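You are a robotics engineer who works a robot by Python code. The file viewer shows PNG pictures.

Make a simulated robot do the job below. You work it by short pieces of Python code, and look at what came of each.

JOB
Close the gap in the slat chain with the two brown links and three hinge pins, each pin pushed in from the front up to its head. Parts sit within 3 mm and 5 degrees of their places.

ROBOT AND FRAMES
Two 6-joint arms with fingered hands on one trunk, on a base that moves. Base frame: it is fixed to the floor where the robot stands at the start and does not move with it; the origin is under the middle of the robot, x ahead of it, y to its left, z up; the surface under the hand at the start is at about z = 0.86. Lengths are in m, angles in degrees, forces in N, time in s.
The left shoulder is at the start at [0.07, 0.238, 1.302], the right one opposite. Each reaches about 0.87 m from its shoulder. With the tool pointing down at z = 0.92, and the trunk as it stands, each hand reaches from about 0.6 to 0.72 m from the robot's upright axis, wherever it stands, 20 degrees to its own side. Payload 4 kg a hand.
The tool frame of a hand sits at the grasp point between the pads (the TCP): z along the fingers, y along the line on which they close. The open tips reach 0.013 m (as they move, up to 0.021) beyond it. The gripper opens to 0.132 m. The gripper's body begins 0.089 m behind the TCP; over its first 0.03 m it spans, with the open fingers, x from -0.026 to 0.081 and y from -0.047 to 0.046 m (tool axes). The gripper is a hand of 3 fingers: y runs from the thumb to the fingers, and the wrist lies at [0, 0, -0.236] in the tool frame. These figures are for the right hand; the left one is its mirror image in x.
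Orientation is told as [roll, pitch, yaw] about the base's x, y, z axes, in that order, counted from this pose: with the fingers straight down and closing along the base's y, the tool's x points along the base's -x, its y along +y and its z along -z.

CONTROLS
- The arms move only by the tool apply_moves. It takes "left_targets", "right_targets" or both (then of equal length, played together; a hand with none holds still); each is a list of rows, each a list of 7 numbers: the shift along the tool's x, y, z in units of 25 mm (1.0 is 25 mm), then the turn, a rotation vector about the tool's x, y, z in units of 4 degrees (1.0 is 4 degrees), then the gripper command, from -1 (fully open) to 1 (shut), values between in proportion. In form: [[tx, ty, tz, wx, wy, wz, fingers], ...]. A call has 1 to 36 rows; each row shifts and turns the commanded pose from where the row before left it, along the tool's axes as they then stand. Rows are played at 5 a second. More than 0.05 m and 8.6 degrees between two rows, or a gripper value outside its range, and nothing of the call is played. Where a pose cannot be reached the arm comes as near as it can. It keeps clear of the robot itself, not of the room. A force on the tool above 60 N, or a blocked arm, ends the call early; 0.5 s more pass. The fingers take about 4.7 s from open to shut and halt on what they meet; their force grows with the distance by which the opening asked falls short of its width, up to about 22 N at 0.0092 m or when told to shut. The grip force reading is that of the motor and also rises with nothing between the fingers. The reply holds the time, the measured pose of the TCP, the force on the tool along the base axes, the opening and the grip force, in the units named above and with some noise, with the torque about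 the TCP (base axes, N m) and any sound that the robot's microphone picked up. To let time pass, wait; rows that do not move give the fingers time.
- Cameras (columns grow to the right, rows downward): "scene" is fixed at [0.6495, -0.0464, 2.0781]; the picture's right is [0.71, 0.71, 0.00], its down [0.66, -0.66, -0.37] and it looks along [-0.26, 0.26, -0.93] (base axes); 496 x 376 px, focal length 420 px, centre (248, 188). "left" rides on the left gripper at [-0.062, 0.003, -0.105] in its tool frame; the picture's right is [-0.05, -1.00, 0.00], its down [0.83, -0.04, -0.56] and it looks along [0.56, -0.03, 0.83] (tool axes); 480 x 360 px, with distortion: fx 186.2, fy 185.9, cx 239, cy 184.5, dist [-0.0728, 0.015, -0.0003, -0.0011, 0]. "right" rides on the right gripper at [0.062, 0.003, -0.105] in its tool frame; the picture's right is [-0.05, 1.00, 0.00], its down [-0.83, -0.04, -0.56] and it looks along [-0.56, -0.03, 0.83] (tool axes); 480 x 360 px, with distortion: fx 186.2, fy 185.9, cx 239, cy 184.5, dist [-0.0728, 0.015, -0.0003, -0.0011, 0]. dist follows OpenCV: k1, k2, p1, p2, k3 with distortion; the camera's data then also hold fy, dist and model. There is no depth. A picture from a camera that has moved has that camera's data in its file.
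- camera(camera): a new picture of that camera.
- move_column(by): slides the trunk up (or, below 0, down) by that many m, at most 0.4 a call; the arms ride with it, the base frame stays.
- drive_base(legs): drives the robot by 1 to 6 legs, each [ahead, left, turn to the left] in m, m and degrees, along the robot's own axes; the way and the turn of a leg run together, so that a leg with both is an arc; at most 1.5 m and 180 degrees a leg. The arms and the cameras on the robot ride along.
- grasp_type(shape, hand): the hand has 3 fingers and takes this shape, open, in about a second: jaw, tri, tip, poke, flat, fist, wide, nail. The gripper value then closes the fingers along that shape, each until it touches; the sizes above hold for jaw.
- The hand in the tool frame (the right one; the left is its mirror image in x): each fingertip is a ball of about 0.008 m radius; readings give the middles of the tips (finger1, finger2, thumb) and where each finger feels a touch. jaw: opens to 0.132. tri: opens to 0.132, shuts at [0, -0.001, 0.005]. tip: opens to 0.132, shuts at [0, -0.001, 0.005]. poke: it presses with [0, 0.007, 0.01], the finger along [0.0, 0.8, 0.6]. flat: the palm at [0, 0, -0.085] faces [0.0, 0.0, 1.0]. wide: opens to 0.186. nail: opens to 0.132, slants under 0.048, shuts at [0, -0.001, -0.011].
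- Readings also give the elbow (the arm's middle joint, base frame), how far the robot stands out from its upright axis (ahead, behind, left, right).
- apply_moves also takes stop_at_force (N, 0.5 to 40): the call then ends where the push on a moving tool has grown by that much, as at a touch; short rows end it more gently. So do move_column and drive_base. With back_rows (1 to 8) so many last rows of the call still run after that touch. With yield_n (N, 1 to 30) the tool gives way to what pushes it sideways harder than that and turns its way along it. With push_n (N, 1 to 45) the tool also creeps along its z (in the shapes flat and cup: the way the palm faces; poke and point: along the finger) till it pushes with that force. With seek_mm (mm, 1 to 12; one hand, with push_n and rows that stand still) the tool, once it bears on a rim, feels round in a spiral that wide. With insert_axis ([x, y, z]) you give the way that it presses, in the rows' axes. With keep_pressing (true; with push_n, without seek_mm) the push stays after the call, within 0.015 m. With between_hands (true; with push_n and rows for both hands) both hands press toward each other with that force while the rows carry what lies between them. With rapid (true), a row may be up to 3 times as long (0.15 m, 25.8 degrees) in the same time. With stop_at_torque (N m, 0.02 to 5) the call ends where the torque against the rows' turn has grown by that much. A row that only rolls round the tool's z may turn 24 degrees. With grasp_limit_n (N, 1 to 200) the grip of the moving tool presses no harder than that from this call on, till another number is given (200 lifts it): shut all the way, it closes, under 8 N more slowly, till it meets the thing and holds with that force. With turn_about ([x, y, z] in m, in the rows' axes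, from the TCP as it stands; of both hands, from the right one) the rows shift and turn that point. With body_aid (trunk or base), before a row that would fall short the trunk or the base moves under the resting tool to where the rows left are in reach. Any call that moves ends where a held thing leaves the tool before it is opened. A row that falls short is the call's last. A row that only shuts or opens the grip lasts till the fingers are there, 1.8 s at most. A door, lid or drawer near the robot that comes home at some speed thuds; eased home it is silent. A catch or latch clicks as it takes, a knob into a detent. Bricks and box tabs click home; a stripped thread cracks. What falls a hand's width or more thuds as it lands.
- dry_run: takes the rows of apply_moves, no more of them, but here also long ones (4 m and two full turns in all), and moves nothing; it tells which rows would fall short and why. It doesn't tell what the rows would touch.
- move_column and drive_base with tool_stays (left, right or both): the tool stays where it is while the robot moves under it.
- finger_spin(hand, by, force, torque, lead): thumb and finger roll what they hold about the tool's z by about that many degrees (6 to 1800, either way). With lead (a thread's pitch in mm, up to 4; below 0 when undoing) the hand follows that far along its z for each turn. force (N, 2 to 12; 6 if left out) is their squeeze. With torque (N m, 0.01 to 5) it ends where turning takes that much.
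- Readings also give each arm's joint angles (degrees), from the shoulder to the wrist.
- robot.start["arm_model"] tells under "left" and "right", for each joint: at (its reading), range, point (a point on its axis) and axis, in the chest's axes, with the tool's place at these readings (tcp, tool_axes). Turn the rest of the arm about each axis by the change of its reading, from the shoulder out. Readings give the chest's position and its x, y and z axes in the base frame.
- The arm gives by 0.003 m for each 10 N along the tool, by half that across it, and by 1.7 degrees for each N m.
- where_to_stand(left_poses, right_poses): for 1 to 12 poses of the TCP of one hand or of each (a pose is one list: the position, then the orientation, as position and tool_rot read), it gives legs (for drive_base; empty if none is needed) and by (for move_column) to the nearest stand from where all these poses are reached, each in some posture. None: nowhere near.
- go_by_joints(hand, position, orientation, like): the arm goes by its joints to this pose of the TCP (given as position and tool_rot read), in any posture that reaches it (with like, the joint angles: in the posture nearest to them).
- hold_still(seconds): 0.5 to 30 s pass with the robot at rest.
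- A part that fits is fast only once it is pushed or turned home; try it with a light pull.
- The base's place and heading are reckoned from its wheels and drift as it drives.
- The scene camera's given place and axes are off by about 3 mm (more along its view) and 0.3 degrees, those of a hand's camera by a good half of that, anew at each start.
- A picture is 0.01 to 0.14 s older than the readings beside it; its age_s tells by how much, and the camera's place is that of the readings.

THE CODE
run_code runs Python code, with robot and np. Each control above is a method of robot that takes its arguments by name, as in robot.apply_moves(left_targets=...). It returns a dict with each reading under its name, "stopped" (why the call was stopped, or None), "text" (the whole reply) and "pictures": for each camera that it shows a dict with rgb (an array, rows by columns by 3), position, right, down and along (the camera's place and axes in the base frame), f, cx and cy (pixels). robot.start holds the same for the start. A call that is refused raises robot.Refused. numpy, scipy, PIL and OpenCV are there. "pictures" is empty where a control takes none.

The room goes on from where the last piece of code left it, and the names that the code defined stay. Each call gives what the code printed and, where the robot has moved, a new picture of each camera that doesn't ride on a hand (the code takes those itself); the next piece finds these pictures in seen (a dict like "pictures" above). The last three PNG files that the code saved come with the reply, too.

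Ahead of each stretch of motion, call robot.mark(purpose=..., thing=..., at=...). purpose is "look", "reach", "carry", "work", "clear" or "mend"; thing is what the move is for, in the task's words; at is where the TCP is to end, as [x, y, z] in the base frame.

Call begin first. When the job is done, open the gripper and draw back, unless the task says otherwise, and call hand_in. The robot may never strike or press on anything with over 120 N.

Request:
begin()

```text
The code runs in /workdir/runs/start0.
time_s: 0.0
left_position: [0.4069, 0.4714, 1.153]
left_tool_rot: [0.0, 0.0, 0.0]
left_ft_force: [-0.6, 0.5, -0.7]
left_moment: [0.01, 0.0, 0.02]
left_gripper_width: 0.1321
left_gripper_force: 0.2
left_shape: jaw
left_fingertips: [[-0.0116, 0.0736, 0.0046], [0.0119, 0.0739, 0.005], [0.0005, -0.075, 0.0038]]
left_joint angles: [2.5, 107.4, 0.0, 109.2, -72.7, 86.7, -71.7]
left_elbow: [0.0953, 0.5446, 1.3996]
right_position: [0.4104, -0.3617, 1.1598]
right_tool_rot: [0.0, 0.1, 0.0]
right_ft_force: [-0.2, 0.3, -0.2]
right_moment: [-0.02, 0.01, 0.02]
right_gripper_width: 0.1318
right_gripper_force: 0.1
right_shape: jaw
right_fingertips: [[0.0118, 0.0743, 0.0049], [-0.0121, 0.0751, 0.0047], [-0.0007, -0.075, 0.0045]]
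right_joint angles: [-8.9, 139.8, 0.0, 119.3, -47.5, 59.7, 111.4]
right_elbow: [0.1384, -0.443, 1.5373]
trunk travel left (down, up): [-0.748, 0.192]
robot x, y, heading: [0.0015, -0.0015, -0.2]
stands out: [0.494, 0.235, 0.616, 0.52]
chest position: [0.0021, -0.0001, 1.3018]
chest axes: [[1.0, 0.0, -0.0018], [0.0, 1.0, -0.0004], [0.0018, 0.0004, 1.0]]
at 0 s; pictures: scene
```

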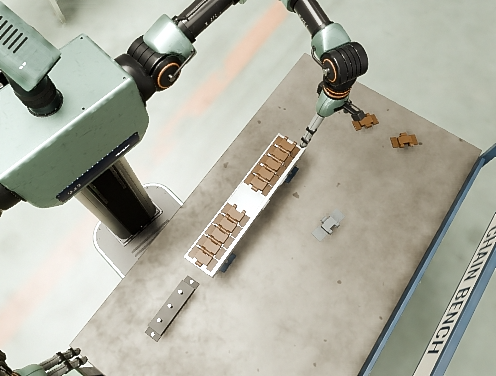

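```python
import cv2, json
from PIL import Image
print(robot.start.keys())
print(robot.start['text'])
print(robot.start['arm_model'])
def show(p,name,crop=None,s=3):
    im=p['rgb'] if isinstance(p,dict) else p
    if crop: im=im[crop[1]:crop[3],crop[0]:crop[2]]
    im=cv2.resize(np.clip(im,0,255).astype(np.uint8),None,fx=s,fy=s,interpolation=cv2.INTER_CUBIC)
    Image.fromarray(im).save(name)
P={}
for c in ['scene','left','right']:
    r=robot.camera(camera=c)
    P[c]=r['pictures'][c]
    print({k:v for k,v in P[c].items() if k!='rgb'})
    show(P[c],c+'.png',s=2.5)
```

```text
dict_keys(['stopped', 'text', 'time_s', 'left_position', 'left_tool_rot', 'left_ft_force', 'left_moment', 'left_gripper_width', 'left_gripper_force', 'left_shape', 'left_fingertips', 'left_joint angles', 'left_elbow', 'right_position', 'right_tool_rot', 'right_ft_force', 'right_moment', 'right_gripper_width', 'right_gripper_force', 'right_shape', 'right_fingertips', 'right_joint angles', 'right_elbow', 'trunk travel left (down, up)', 'robot x, y, heading', 'stands out', 'chest position', 'chest axes', 'pictures', 'arm_model'])
time_s: 0.0
left_position: [0.4069, 0.4714, 1.153]
left_tool_rot: [0.0, 0.0, 0.0]
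left_ft_force: [-0.6, 0.5, -0.7]
left_moment: [0.01, 0.0, 0.02]
left_gripper_width: 0.1321
left_gripper_force: 0.2
left_shape: jaw
left_fingertips: [[-0.0116, 0.0736, 0.0046], [0.0119, 0.0739, 0.005], [0.0005, -0.075, 0.0038]]
left_joint angles: [2.5, 107.4, 0.0, 109.2, -72.7, 86.7, -71.7]
left_elbow: [0.0953, 0.5446, 1.3996]
right_position: [0.4104, -0.3617, 1.1598]
right_tool_rot: [0.0, 0.1, 0.0]
right_ft_force: [-0.2, 0.3, -0.2]
right_moment: [-0.02, 0.01, 0.02]
right_gripper_width: 0.1318
right_gripper_force: 0.1
right_shape: jaw
right_fingertips: [[0.0118, 0.0743, 0.0049], [-0.0121, 0.0751, 0.0047], [-0.0007, -0.075, 0.0045]]
right_joint angles: [-8.9, 139.8, 0.0, 119.3, -47.5, 59.7, 111.4]
right_elbow: [0.1384, -0.443, 1.5373]
trunk travel left (down, up): [-0.748, 0.192]
robot x, y, heading: [0.0015, -0.0015, -0.2]
stands out: [0.494, 0.235, 0.616, 0.52]
chest position: [0.0021, -0.0001, 1.3018]
chest axes: [[1.0, 0.0, -0.0018], [0.0, 1.0, -0.0004], [0.0018, 0.0004, 1.0]]
{'left': {'at': [2.55, 107.38, 0.0, 109.19, -72.74, 86.73, -71.69], 'range': [[-66.0, 170.0], [-23.0, 147.0], [0.0, 0.0], [2.0, 144.0], [-164.0, 164.0], [-115.0, 115.0], [-172.0, 172.0]], 'point': [[0.0677, 0.1673, 0.0006], [0.0677, 0.2371, 0.0007], [0.0663, 0.3289, 0.0294], [0.0931, 0.543, 0.0978], [0.1982, 0.5383, 0.1012], [0.4016, 0.471, 0.0895], [0.4017, 0.471, 0.0345]], 'axis': [[0.0, -1.0, -0.0004], [0.9989, 0.0, 0.0462], [0.0, 0.0, 0.0], [0.0441, 0.2992, -0.9532], [-0.9479, 0.3137, 0.0546], [0.3143, 0.9493, 0.0012], [-0.0027, -0.0003, 1.0]], 'slides': [False, False, False, False, False, False, False], 'tcp': [0.4022, 0.4711, -0.1468], 'tool_axes': [[-1.0, 0.0, -0.0027], [0.0, 1.0, 0.0003], [0.0027, 0.0003, -1.0]]}, 'right': {'at': [-8.88, 139.84, 0.0, 119.32, -47.53, 59.65, 111.42], 'range':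 [[-66.0, 170.0], [-23.0, 147.0], [0.0, 0.0], [2.0, 144.0], [-164.0, 164.0], [-115.0, 115.0], [-172.0, 172.0]], 'point': [[0.0677, -0.1684, 0.0005], [0.0677, -0.2382, 0.0005], [0.0789, -0.3003, 0.0731], [0.1346, -0.445, 0.2379], [0.2334, -0.43, 0.2046], [0.4059, -0.3622, 0.0967], [0.4061, -0.3621, 0.0417]], 'axis': [[0.0, -1.0, -0.0004], [-0.9883, -0.0001, 0.1526], [0.0, 0.0, 0.0], [0.0984, 0.764, 0.6377], [0.8046, 0.316, -0.5028], [-0.3655, 0.9308, 0.0002], [0.0025, 0.0012, -1.0]], 'slides': [False, False, False, False, False, False, False], 'tcp': [0.4065, -0.3619, -0.1396], 'tool_axes': [[-1.0, -0.0003, -0.0025], [-0.0003, 1.0, 0.0012], [0.0025, 0.0012, -1.0]]}}
{'position': array([ 0.6495, -0.0464,  2.0781]), 'right': array([0.7085, 0.7057, 0.    ]), 'down': array([ 0.656 , -0.6586, -0.3686]), 'along': array([-0.2602,  0.2612, -0.9296]), 'f': 420.4, 'cx': 248.0, 'cy': 188.0, 'age_s': 0.067}
{'position': array([0.4681, 0.4756, 1.2576]), 'right': array([ 0.0519, -0.9987, -0.    ]), 'down': array([-0.8296, -0.0432,  0.5566]), 'along': array([-0.556 , -0.0288, -0.8307]), 'f': 186.2, 'cx': 239.0, 'cy': 184.5, 'fy': 185.9, 'dist': array([-0.0728,  0.015 , -0.0003, -0.0011,  0.    ]), 'model': 'radial', 'age_s': 0.031}
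{'position': array([ 0.3488, -0.359 ,  1.2648]), 'right': array([ 5.110e-02,  9.987e-01, -2.000e-04]), 'down': array([ 0.831 , -0.0424,  0.5547]), 'along': array([ 0.554 , -0.0285, -0.832 ]), 'f': 186.2, 'cx': 239.0, 'cy': 184.5, 'fy': 185.9, 'dist': array([-0.0728,  0.015 , -0.0003, -0.0011,  0.    ]), 'model': 'radial', 'age_s': 0.035}
at 0 s; pictures: scene.png, left.png, right.png
```

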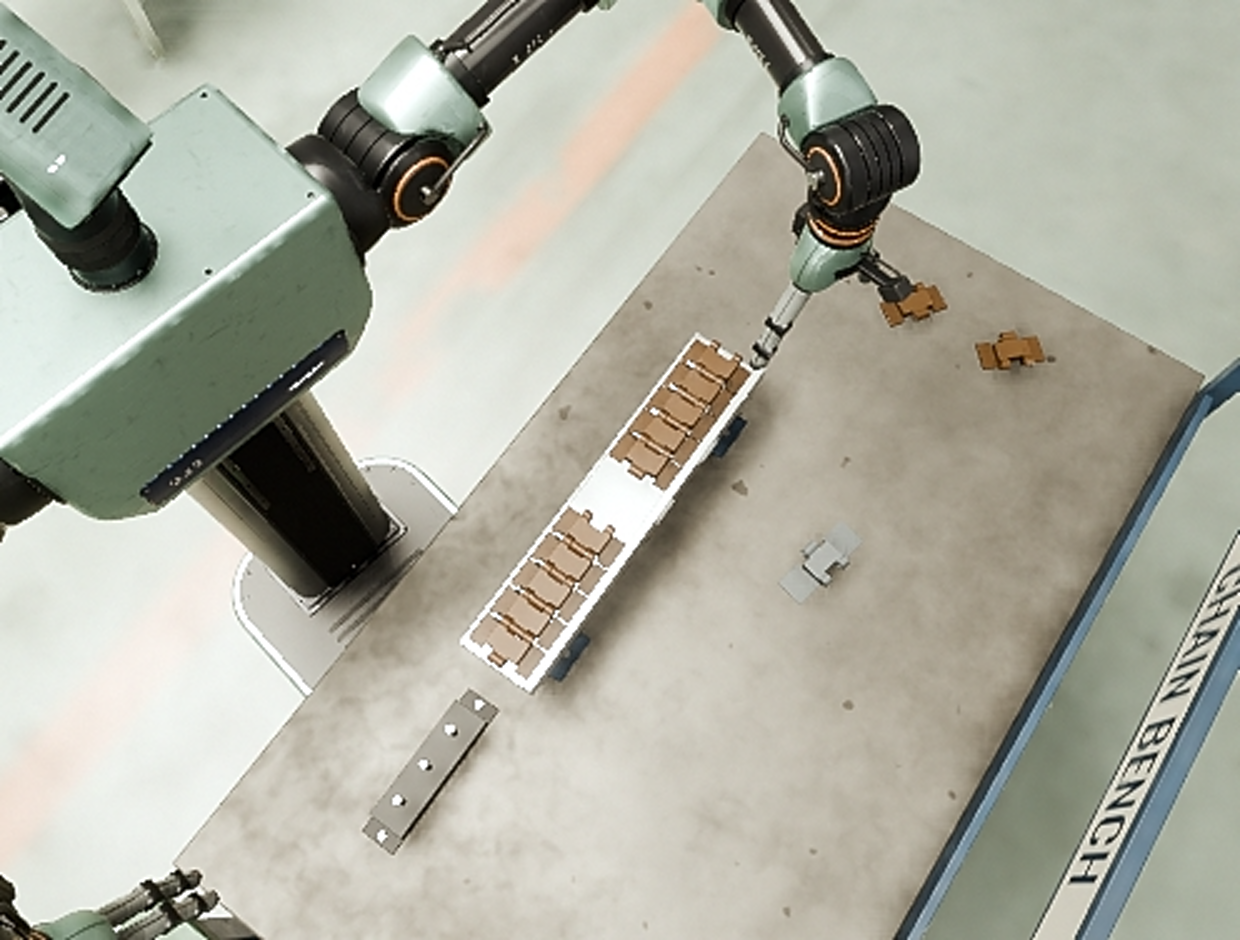

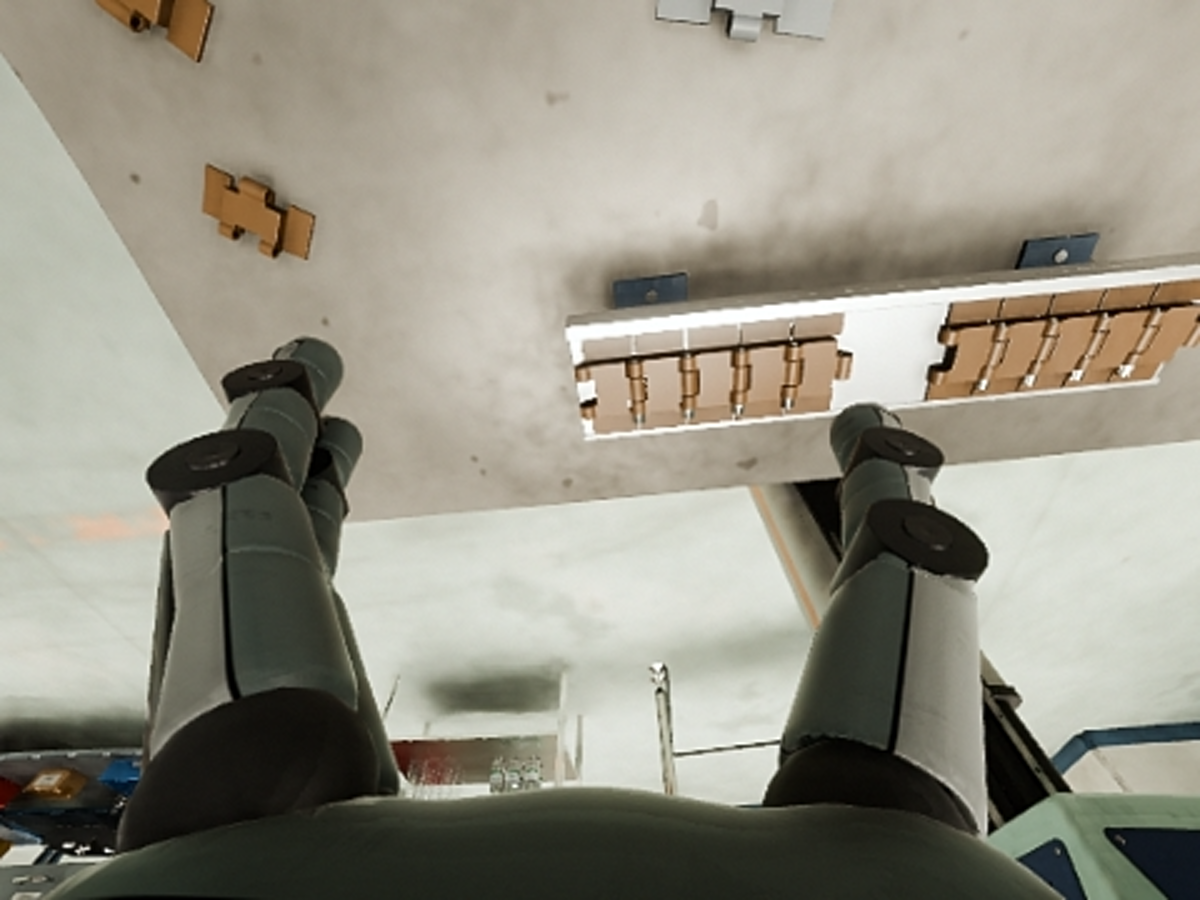

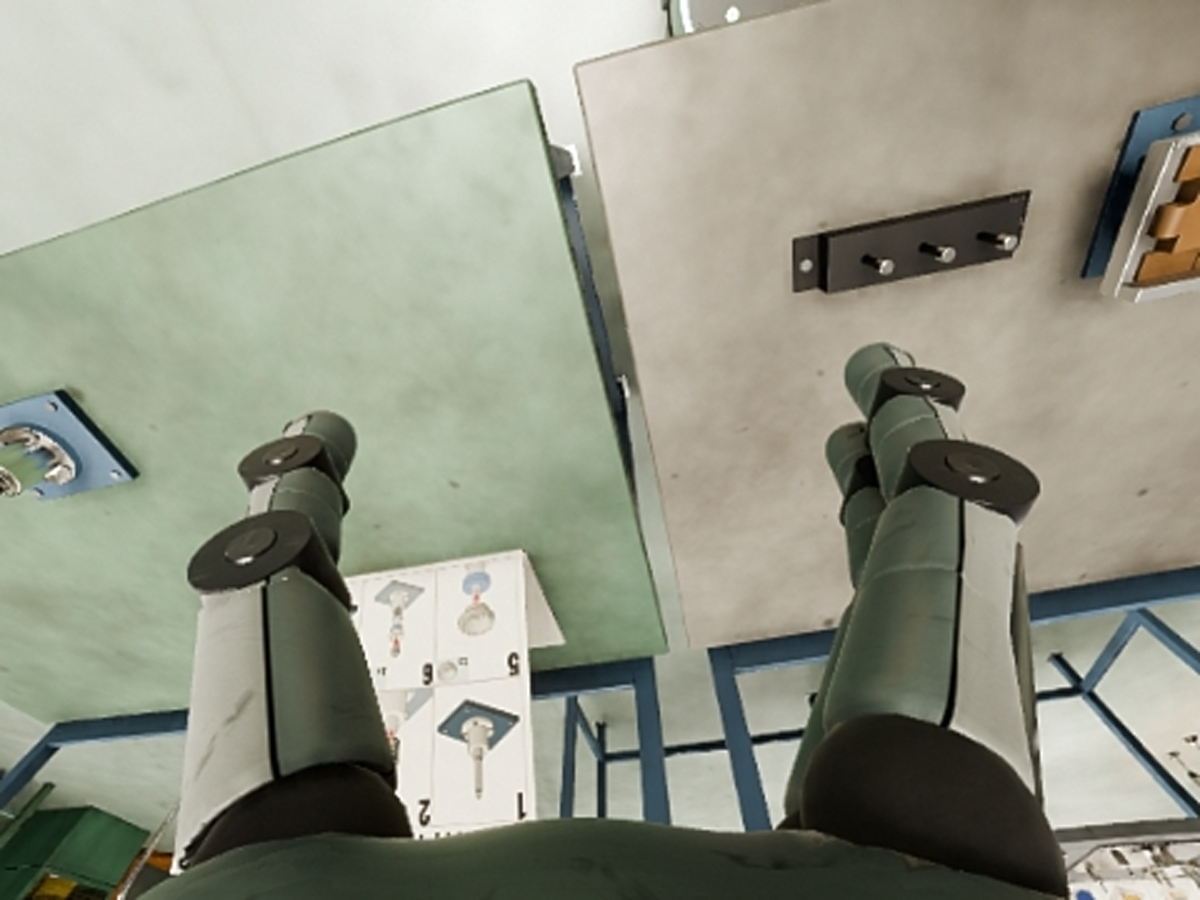

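```python
def avg(c,n=8):
    ps=[robot.camera(camera=c)['pictures'][c] for i in range(n)]
    p=dict(ps[-1]); p['rgb']=np.mean([q['rgb'].astype(float) for q in ps],0)
    for k in ['position','right','down','along']: p[k]=np.mean([q[k] for q in ps],0)
    return p
S0=avg('scene');L0=avg('left');R0=avg('right')
show(S0,'a.png',(170,120,320,290),7)
show(L0,'b.png',(215,80,480,190),6)
show(R0,'c.png',(300,20,480,140),8)
```

```text
at 0 s; pictures: a.png, b.png, c.png
```

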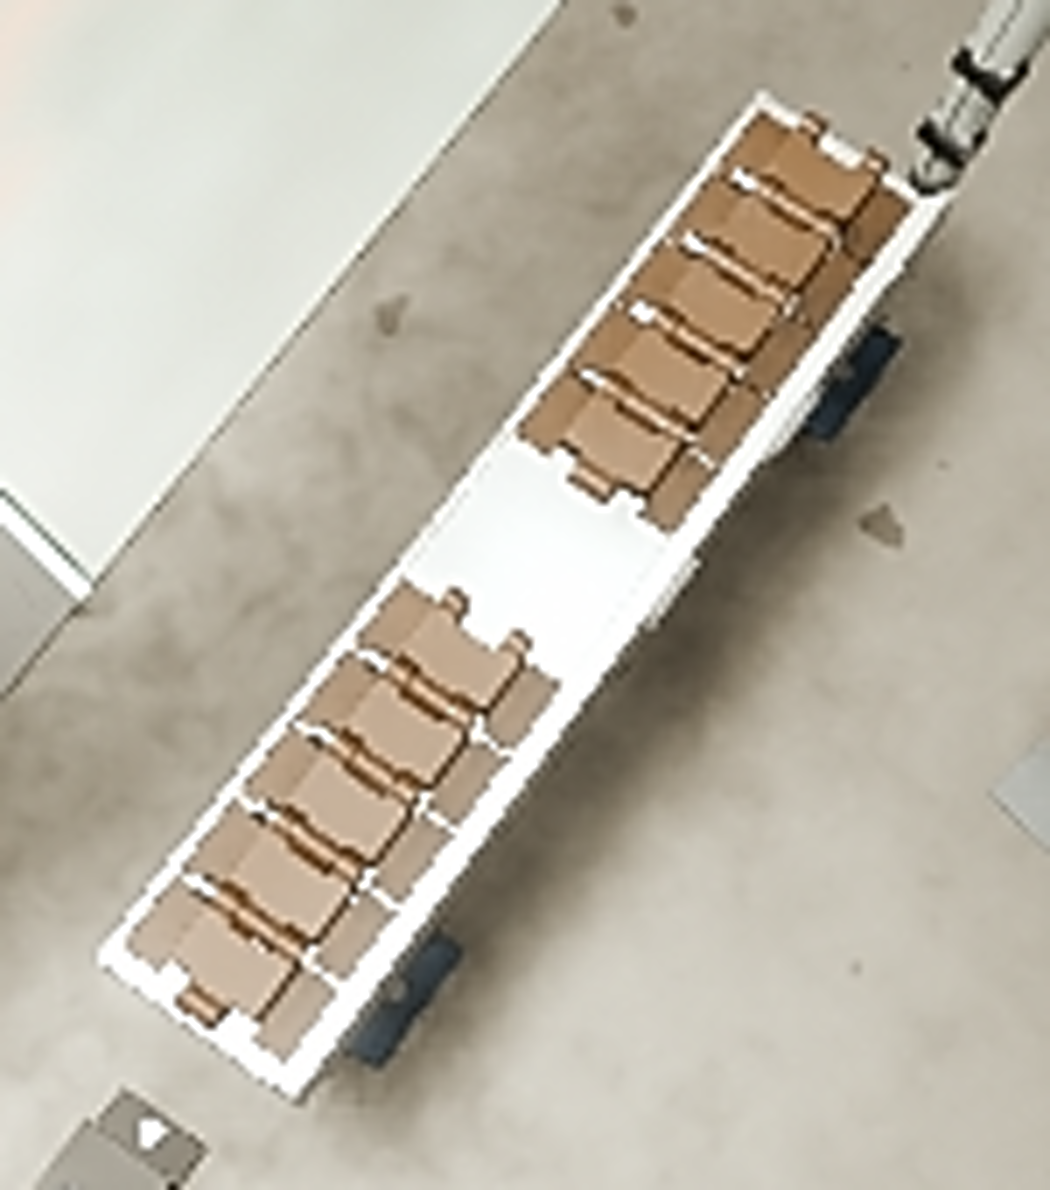

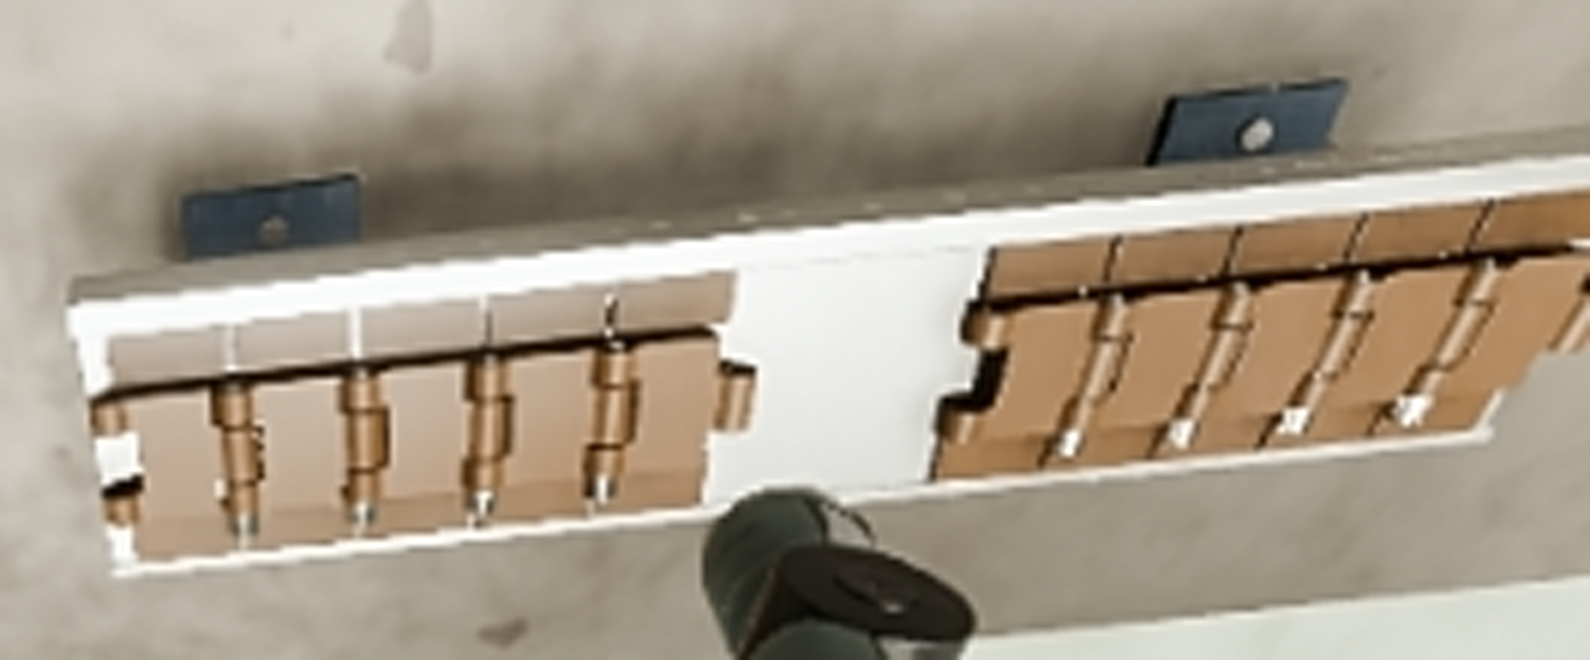

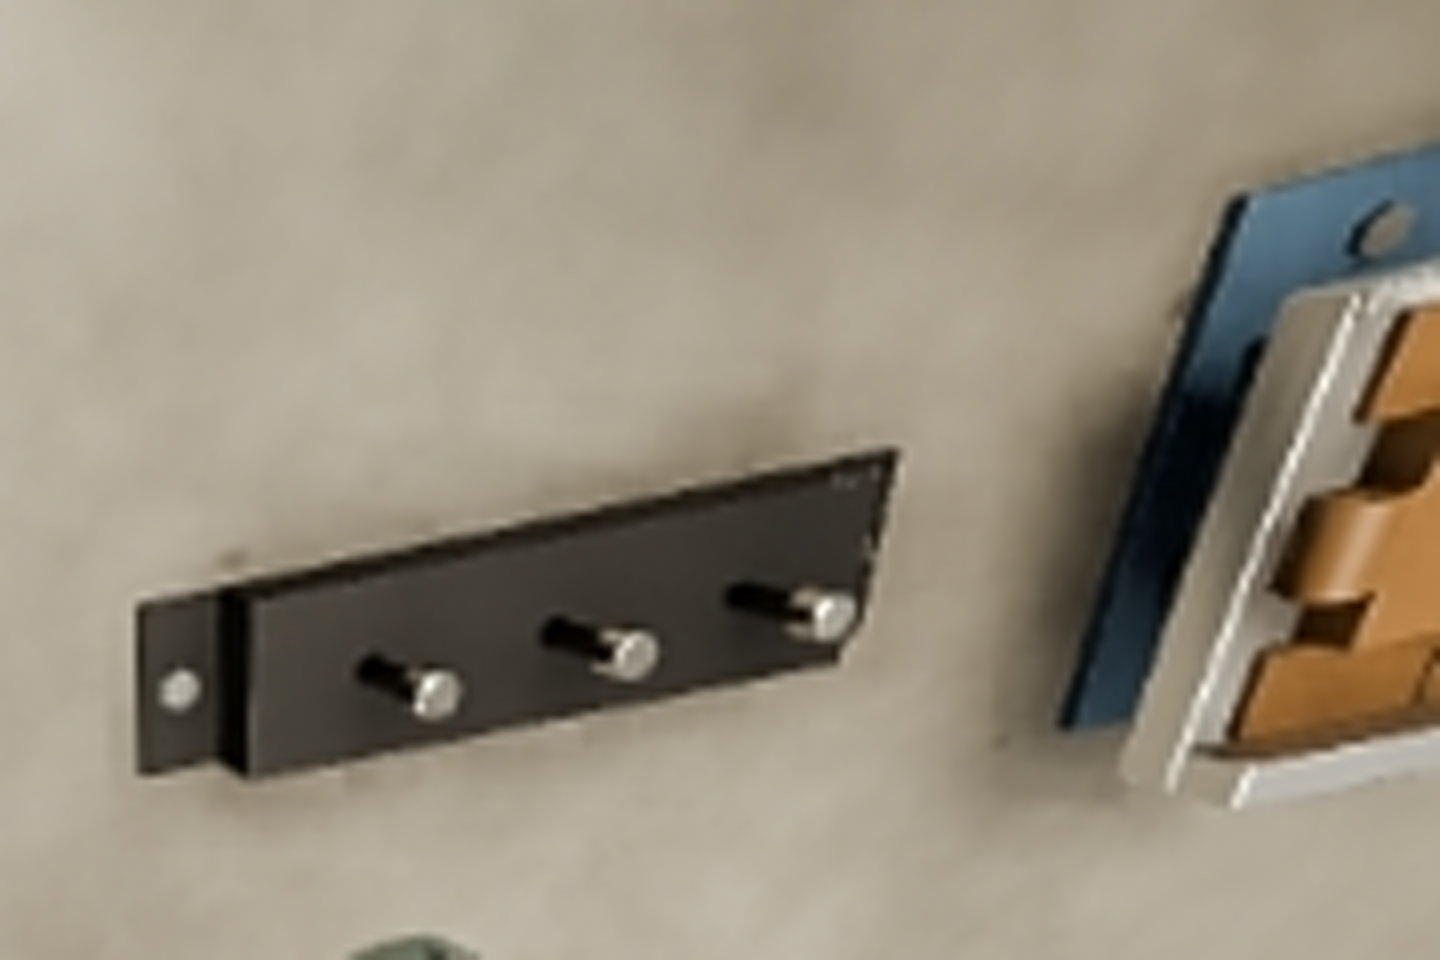

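```python
show(S0,'a.png',(335,100,435,165),14)
show(L0,'b.png',(25,0,145,115),10)
show(S0,'c.png',(135,265,215,350),12)
```

```text
at 0 s; pictures: a.png, b.png, c.png
```

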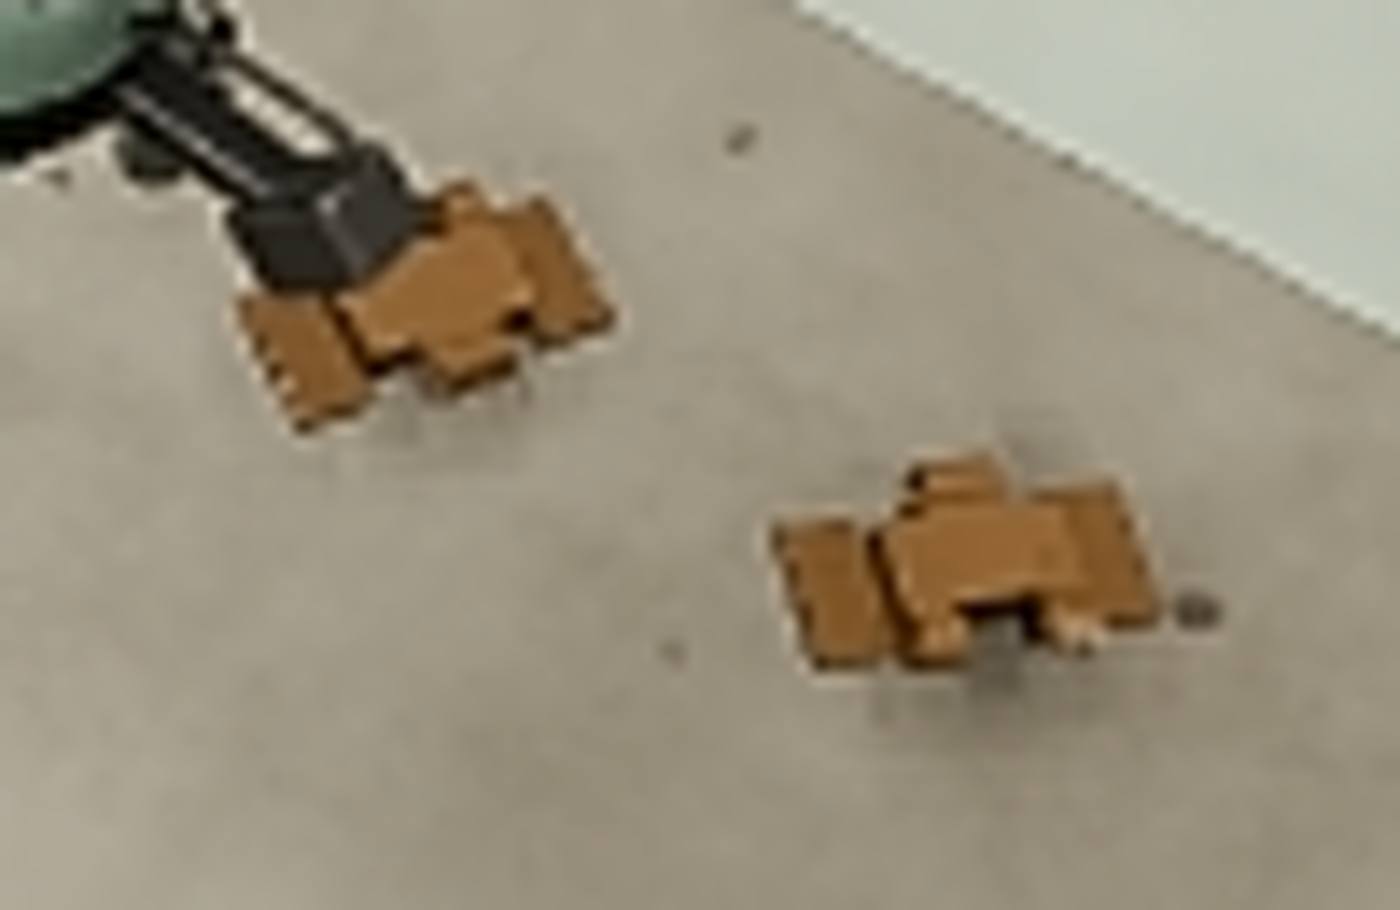

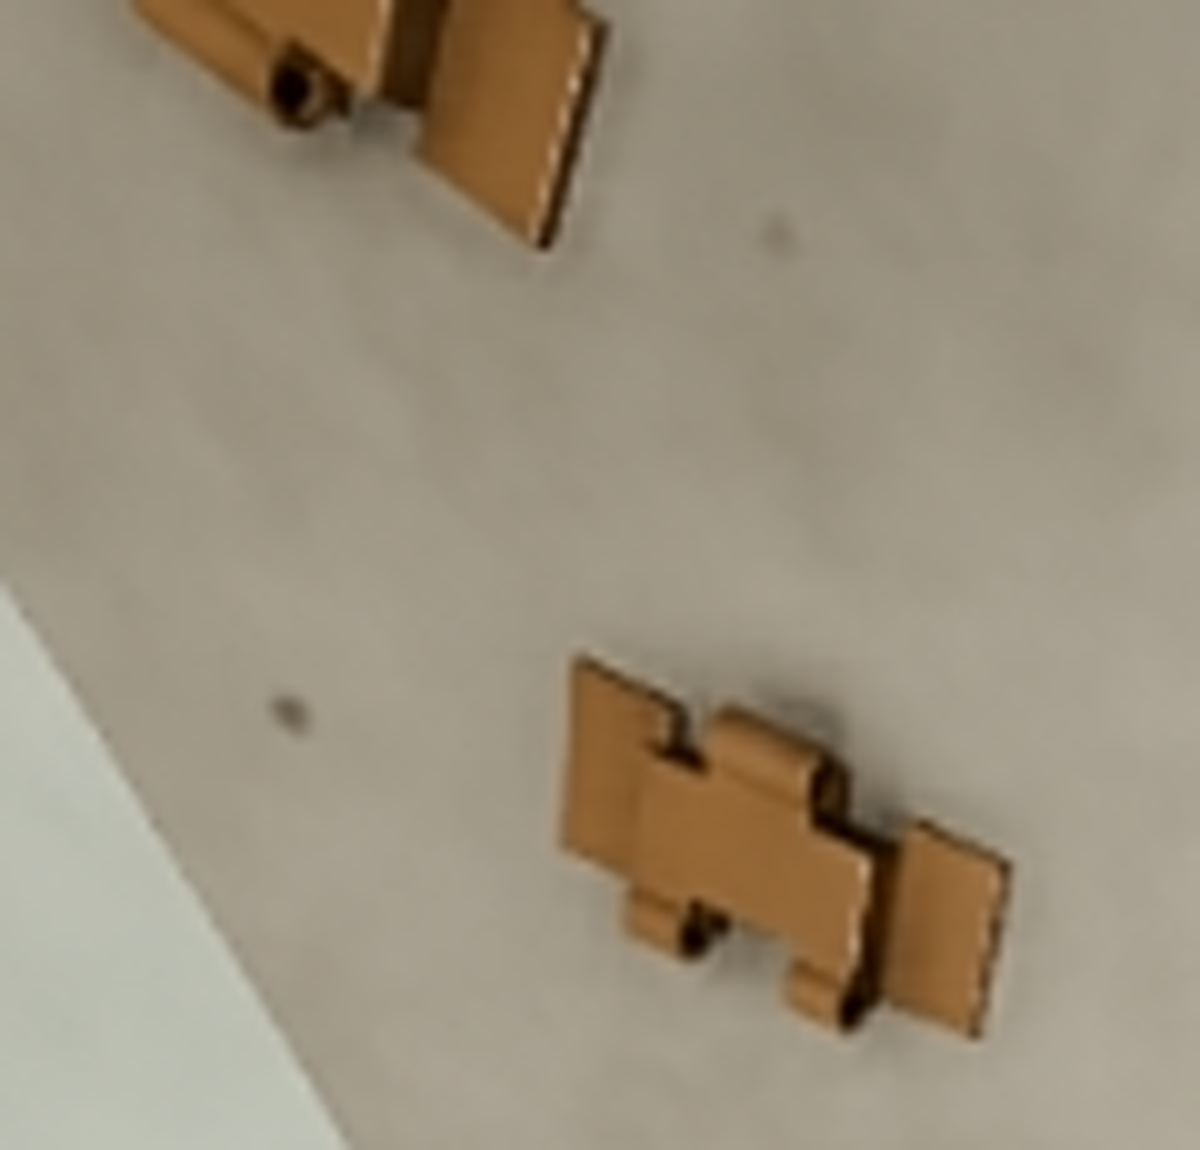

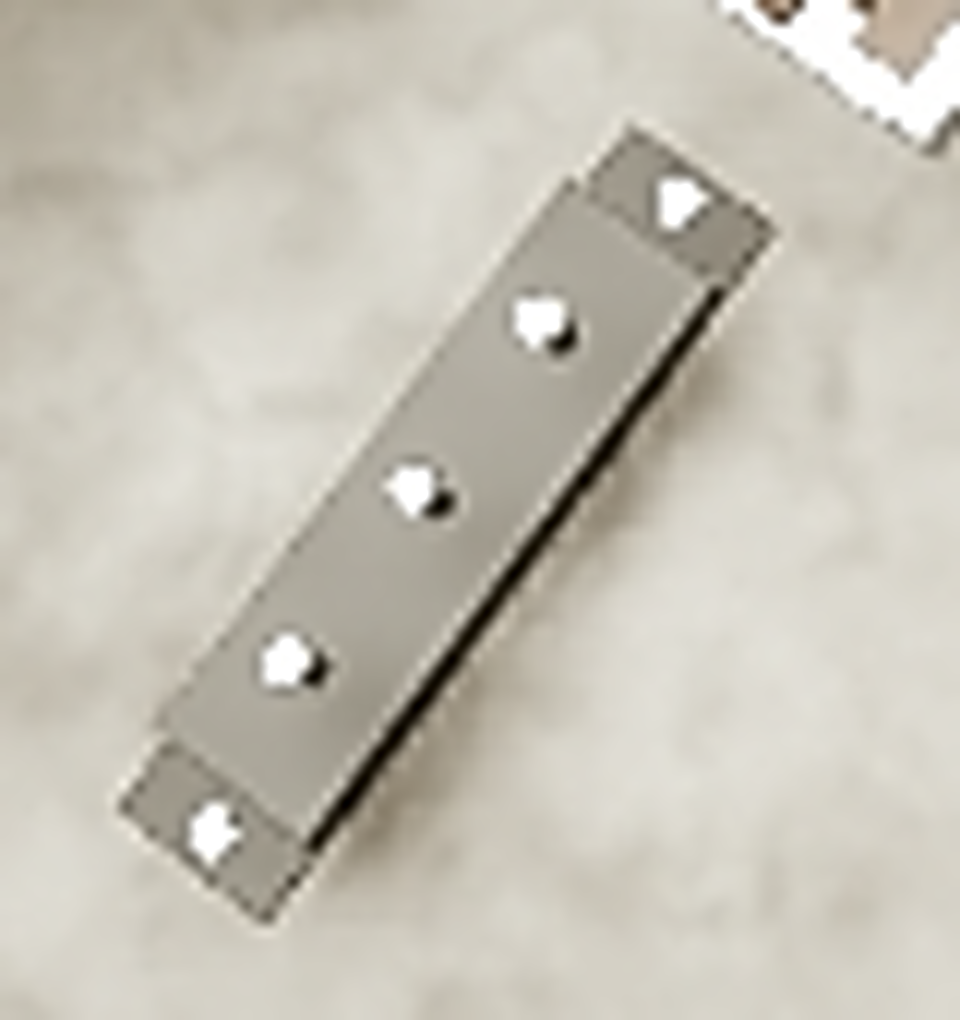

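```python
from scipy.spatial.transform import Rotation as Rot
from scipy.optimize import least_squares
np.set_printoptions(precision=4,suppress=True,linewidth=150)
def camR(p):
    M=np.array([p['right'],p['down'],p['along']]).T
    u,s,vt=np.linalg.svd(M); return u@vt
def KD(p):
    K=np.array([[p['f'],0,p['cx']],[0,p.get('fy',p['f']),p['cy']],[0,0,1.]])
    return K,np.array(p.get('dist',np.zeros(5)),float)
def ray(p,uv):
    K,D=KD(p)
    n=cv2.undistortPointsIter(np.array(uv,float).reshape(-1,1,2),K,D,None,None,(3,100,1e-10)).reshape(2)
    d=camR(p)@np.array([n[0],n[1],1]); return d/np.linalg.norm(d)
def proj(p,X):
    X=np.atleast_2d(np.array(X,float)); K,D=KD(p)
    c=(X-p['position'])@camR(p)
    x=c[:,0]/c[:,2];y=c[:,1]/c[:,2];r2=x*x+y*y
    k=1+D[0]*r2+D[1]*r2**2+D[4]*r2**3
    xd=x*k+2*D[2]*x*y+D[3]*(r2+2*x*x); yd=y*k+D[2]*(r2+2*y*y)+2*D[3]*x*y
    return np.stack([K[0,0]*xd+K[0,2],K[1,1]*yd+K[1,2]],1)
def onz(p,uv,z):
    d=ray(p,uv); return p['position']+d*(z-p['position'][2])/d[2]
def tri(obs):
    A=np.zeros((3,3));b=np.zeros(3)
    for p,uv in obs:
        d=ray(p,uv);M=np.eye(3)-np.outer(d,d);A+=M;b+=M@p['position']
    X=np.linalg.solve(A,b)
    return X,[np.round(proj(p,X)[0]-uv,1) for p,uv in obs]
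def px(x,y,crop,s): return np.array([crop[0]+(x+.5)/s-.5,crop[1]+(y+.5)/s-.5])
sa=lambda x,y:(S0,px(x,y,(170,120),7))
lb=lambda x,y:(L0,px(x,y,(215,80),6))
rc=lambda x,y:(R0,px(x,y,(300,20),8))
sl=lambda x,y:(S0,px(x,y,(335,100),14))
ll=lambda x,y:(L0,px(x,y,(25,0),10))
sr=lambda x,y:(S0,px(x,y,(135,265),12))
for n,o in dict(
 pin1=[sr(285,660),rc(437,693)],pin2=[sr(412,488),rc(634,652)],pin3=[sr(539,320),rc(833,611)],
 bolt=[sr(213,830),rc(179,689)],rackc=[sr(118,803),rc(138,605)],rackc2=[sr(268,925),rc(139,775)],racktop=[sr(155,722),rc(250,597)],
 l1a=[sl(303,432),ll(1008,862)],l1b=[sl(615,320),ll(578,655)],l1c=[sl(545,198),ll(560,847)],l1d=[sl(237,298),ll(977,1037)],
 gapLfar=[sa(675,532),lb(737,268)],gapLnear=[sa(515,437),lb(703,503)],gapRfar=[sa(562,682),lb(990,248)],gapRnear=[sa(403,578),lb(932,480)],
 knL=[sa(590,485),lb(738,397)],knR1=[sa(455,600),lb(960,430)],knR2=[sa(520,642),lb(988,330)],
 trackfl=[sa(760,90),lb(113,578)],trackfr=[sa(97,958),lb(1492,436)],
 boltR=[sa(397,990),lb(1256,133)],boltL=[sa(843,368),lb(273,230)],
 knEnd=[sa(200,1005),rc(1335,548)],slatEnd1=[sa(123,945),rc(1408,312)],slatEnd2=[sa(285,1062),rc(1235,740)],
 ph1=[sa(743,180),lb(245,522)],ph4=[sa(592,378),lb(600,490)],ph5=[sa(372,660),lb(1070,442)],ph8=[sa(198,885),lb(1410,410)]
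 ).items():
    print(n,*tri(o))
```

```text
pin1 [ 0.4206 -0.1529  0.9157] [array([0. , 0.2]), array([ 0.2, -0.2])]
pin2 [ 0.4126 -0.1088  0.9157] [array([0. , 0.1]), array([ 0.1, -0.2])]
pin3 [ 0.4049 -0.0642  0.9152] [array([0., 0.]), array([ 0., -0.])]
bolt [ 0.4279 -0.193   0.8678] [array([0. , 0.3]), array([ 0.2, -0.3])]
rackc [ 0.4077 -0.2052  0.8639] [array([0. , 0.4]), array([ 0.4, -0.5])]
rackc2 [ 0.451  -0.1979  0.8623] [array([0. , 0.1]), array([ 0.1, -0.1])]
racktop [ 0.4039 -0.1855  0.8828] [array([0.1, 0.3]), array([ 0.3, -0.4])]
l1a [0.4265 0.6693 0.9025] [array([ 0.9, -0.3]), array([1.8, 0.9])]
l1b [0.4587 0.7339 0.91  ] [array([-0.1,  0.2]), array([-0.3,  0.2])]
l1c [0.4304 0.7385 0.923 ] [array([0. , 0.4]), array([-0.5,  0.6])]
l1d [0.4089 0.6444 0.9683] [array([ 1.1, -0. ]), array([1.9, 1.7])]
gapLfar [0.3849 0.2959 0.9309] [array([0.6, 0.6]), array([-0.3,  1.4])]
gapLnear [0.306  0.2796 0.9276] [array([0.4, 0.6]), array([-0.3,  1. ])]
gapRfar [0.3966 0.2172 0.9277] [array([0.5, 0.5]), array([-0.3,  1.2])]
gapRnear [0.3189 0.2021 0.928 ] [array([0.6, 0.8]), array([-0.5,  1.4])]
knL [0.3462 0.2845 0.9348] [array([0.5, 0.7]), array([-0.4,  1.4])]
knR1 [0.3424 0.2087 0.9378] [array([0.3, 0.5]), array([-0.3,  0.9])]
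knR2 [0.3747 0.2147 0.9382] [array([0.5, 0.6]), array([-0.4,  1.2])]
trackfl [0.2612 0.4775 0.9189] [array([0.1, 0.5]), array([-0.3,  0.6])]
trackfr [0.3487 0.0063 0.9297] [array([0.8, 0.9]), array([-0.8,  1.6])]
boltR [0.429  0.0885 0.865 ] [array([0.7, 0.6]), array([-0.4,  1.4])]
boltL [0.3688 0.4267 0.8622] [array([0.8, 0.8]), array([-0.2,  1.8])]
knEnd [0.3906 0.0217 0.9386] [array([0.1, 0.3]), array([ 0.6, -0.5])]
slatEnd1 [0.3499 0.0169 0.9313] [array([0.2, 0.3]), array([ 0.7, -0.7])]
slatEnd2 [0.4298 0.0299 0.9335] [array([0.2, 0.5]), array([ 0.9, -0.8])]
ph1 [0.2913 0.4345 0.9302] [array([0.3, 0.7]), array([-0.4,  1. ])]
ph4 [0.3119 0.3198 0.9343] [array([0.3, 0.6]), array([-0.3,  1. ])]
ph5 [0.3384 0.1668 0.9362] [array([0.7, 1. ]), array([-0.6,  1.8])]
ph8 [0.3578 0.0535 0.9375] [array([0.9, 1.1]), array([-0.9,  2. ])]
at 0 s; pictures: none, as the robot has not moved
```

```python
def ortho(p,c,z,w,h,res=0.0002,yaw=0,grid=0.01,name=None,ex=None,ey=None):
    # picture: up = local x (ahead), left = local y
    a=np.radians(yaw)
    if ex is None: ex=np.array([np.cos(a),np.sin(a),0]);ey=np.array([-np.sin(a),np.cos(a),0])
    W=int(w/res);H=int(h/res)
    jj,ii=np.meshgrid(np.arange(W),np.arange(H))
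    X=np.array([c[0],c[1],z])+((H/2-ii)*res)[...,None]*ex+((W/2-jj)*res)[...,None]*ey
    uv=proj(p,X.reshape(-1,3)).reshape(H,W,2).astype(np.float32)
    im=cv2.remap(np.clip(p['rgb'],0,255).astype(np.uint8),uv[...,0],uv[...,1],cv2.INTER_CUBIC)
    if grid:
        g=grid/res
        for k in range(-int(W/2/g),int(W/2/g)+1):
            cv2.putText(im,'%g'%(-k*grid*1000),(int(W/2+k*g)-10,12),0,0.38,(0,0,255),1)
            for m in range(-int(H/2/g),int(H/2/g)+1):
                cv2.circle(im,(int(W/2+k*g),int(H/2+m*g)),1,(0,0,255),-1)
        for m in range(-int(H/2/g),int(H/2/g)+1):
            cv2.putText(im,'%g'%(-m*grid*1000),(2,int(H/2+m*g)+4),0,0.38,(0,0,255),1)
    if name: Image.fromarray(im).save(name)
    return im
for n,o in dict(a=sl(303,432),b=sl(615,320),c=sl(545,198),d=sl(237,298),a2=sl(772,522),b2=sl(1113,483),c2=sl(1162,622),d2=sl(815,668),
   la=ll(1005,862),lb_=ll(578,655),lc=ll(560,847),ld=ll(974,1037),l2a=ll(540,247),l2d=ll(600,20)).items():
    print(n,onz(*o,0.865))
A=ortho(S0,(0.48,0.72),0.866,0.2,0.26,res=0.0003);B=ortho(L0,(0.48,0.72),0.866,0.2,0.26,res=0.0003)
Image.fromarray(np.hstack([A,B])).save('a.png')
A=ortho(S0,(0.352,0.25),0.94,0.52,0.14,res=0.00033,yaw=10);B=ortho(L0,(0.352,0.25),0.94,0.52,0.14,res=0.00033,yaw=10)
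Image.fromarray(np.vstack([A,B])).save('b.png')
```

```text
a [0.418  0.6892 0.865 ]
b [0.451  0.7646 0.865 ]
c [0.4184 0.7791 0.865 ]
d [0.3839 0.7061 0.865 ]
a2 [0.5107 0.7478 0.865 ]
b2 [0.5607 0.8122 0.865 ]
c2 [0.5907 0.7906 0.865 ]
d2 [0.5412 0.7245 0.865 ]
la [0.4237 0.6936 0.865 ]
lb_ [0.4577 0.7665 0.865 ]
lc [0.4249 0.7828 0.865 ]
ld [0.3909 0.7085 0.865 ]
l2a [0.5179 0.7497 0.865 ]
l2d [0.5469 0.7281 0.865 ]
at 0 s; pictures: a.png, b.png
```

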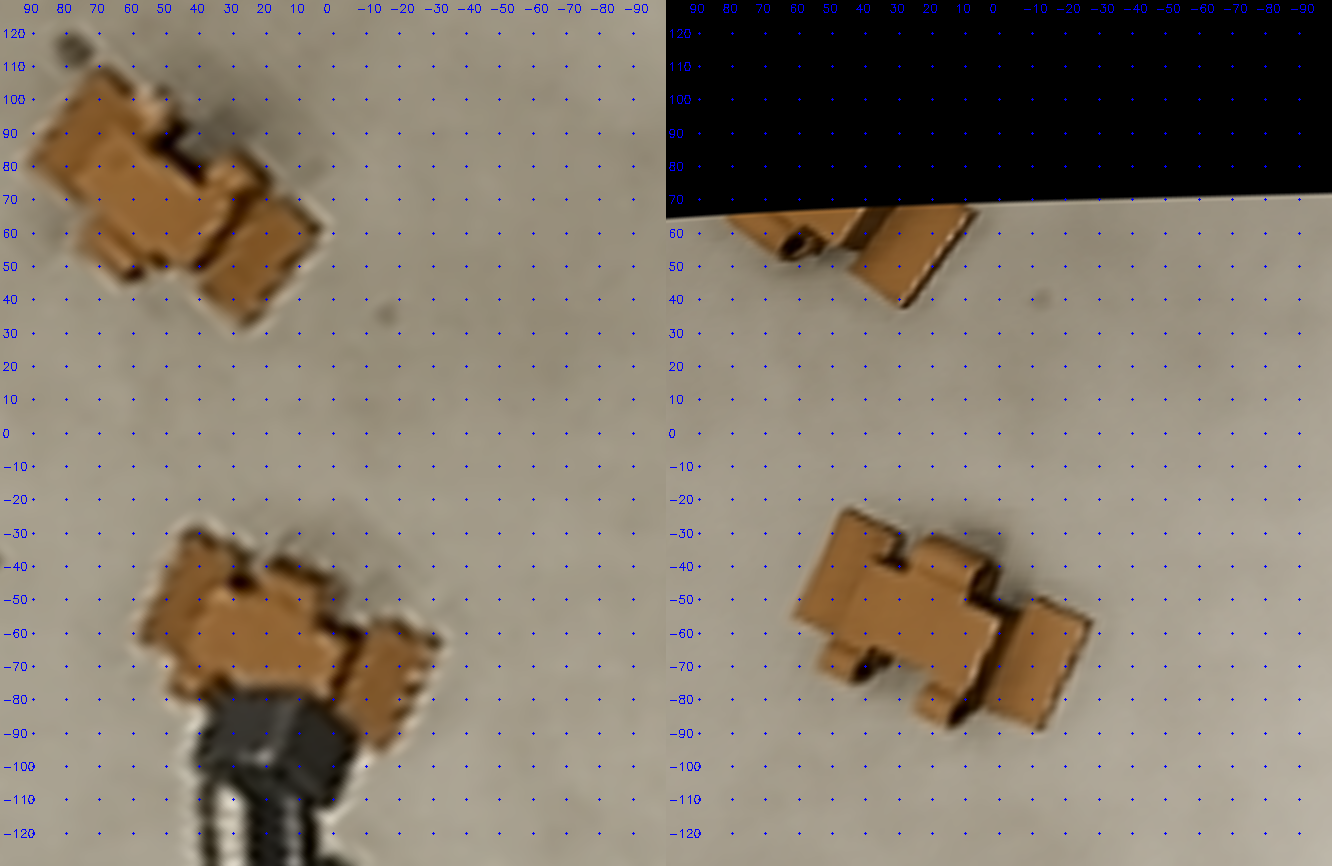

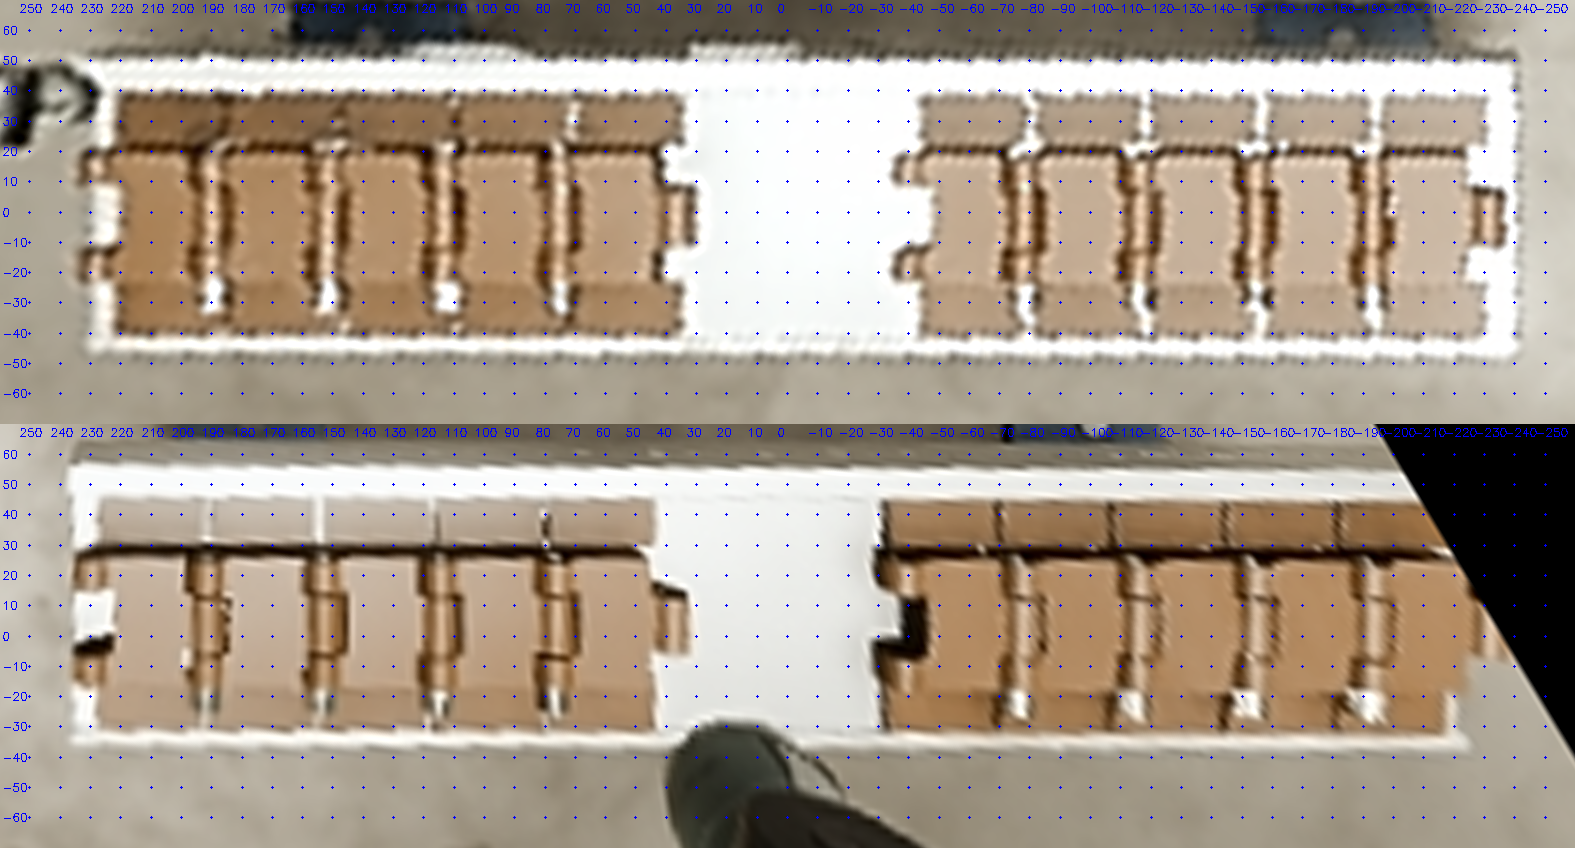

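```python
s25=lambda x,y:(S0,px(x,y,(0,0),2.5))
for n,o in dict(fr=s25(175,862),fl=s25(765,133),bl=s25(1203,375)).items(): print(n,onz(*o,0.862))
for n,o in dict(b1=s25(232,590),b2=s25(380,457),b3=s25(305,692),b4=s25(457,510)).items(): print(n,onz(*o,0.25))
R0t=np.diag([-1.,1,-1])
def rpy2R(r): return Rot.from_euler('xyz',r,degrees=True).as_matrix()@R0t
def R2rpy(R): return Rot.from_matrix(R@R0t.T).as_euler('xyz',degrees=True)
lp=[[0.421,0.737,0.885,0,0,-25],[0.553,0.77,0.885,0,0,-37.6],[0.35,0.267,0.95,0,0,-80],[0.356,0.23,0.95,0,0,100],[0.553,0.77,1.0,0,0,-37.6],[0.356,0.23,1.02,0,0,100]]
print(robot.where_to_stand(left_poses=lp))
u=np.array([np.cos(np.radians(10)),np.sin(np.radians(10)),0]);v=np.array([-u[1],u[0],0]);ez=np.array([0,0,1.])
for nm,Rm in dict(camup=np.array([ez,np.cross(u,ez),u]).T,thumbdown=np.array([np.cross(ez,u),ez,u]).T,thumbup=np.array([-np.cross(ez,u),-ez,u]).T).items():
    rr=list(R2rpy(Rm));print(nm,rr,np.linalg.det(Rm))
    rp=[[0.27,0.2,0.936]+rr,[0.31,0.28,0.936]+rr]
    print(' R',robot.where_to_stand(right_poses=rp)['text'])
    print(' R+rack',robot.where_to_stand(right_poses=rp+[[0.42,-0.153,0.915,0,0,10]])['text'])
    print(' L',robot.where_to_stand(left_poses=rp)['text'])
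show(S0,'a.png',(60,130,220,300),7)
show(L0,'b.png',(30,120,170,360),5)
```

```text
fr [ 0.2888 -0.3694  0.862 ]
fl [0.0892 0.8077 0.862 ]
bl [0.748  0.9202 0.862 ]
b1 [-0.1932 -0.1868  0.25  ]
b2 [-0.2026  0.1674  0.25  ]
b3 [ 0.0416 -0.2088  0.25  ]
b4 [-0.0211  0.199   0.25  ]
{'stopped': None, 'text': 'legs: None\nby: None', 'legs': None, 'by': None, 'pictures': {}}
solution.py:74: UserWarning: Gimbal lock detected. Setting third angle to zero since it is not possible to uniquely determine all angles.
camup [np.float64(170.0), np.float64(90.0), np.float64(0.0)] 0.9999999999999999
 R legs: [[0.0, 0.45, 0.0]]
by: 0.0
 R+rack legs: [[0.0, 0.45, 0.0]]
by: 0.0
 L legs: [[0.0, -0.075, 0.0]]
by: 0.0
thumbdown [np.float64(90.00000000000001), np.float64(0.0), np.float64(-80.0)] 0.9999999999999999
 R legs: [[0.0, 0.45, 0.0]]
by: 0.0
 R+rack legs: [[0.0, 0.45, 0.0]]
by: 0.0
 L legs: [[0.0, -0.075, 0.0]]
by: 0.0
thumbup [np.float64(-90.0), np.float64(0.0), np.float64(99.99999999999999)] 0.9999999999999999
 R legs: [[-0.15, 0.45, 0.0]]
by: 0.0
 R+rack legs: None
by: None
 L legs: [[0.0, -0.075, 0.0]]
by: 0.0
at 0 s; pictures: scene, a.png, b.png
```

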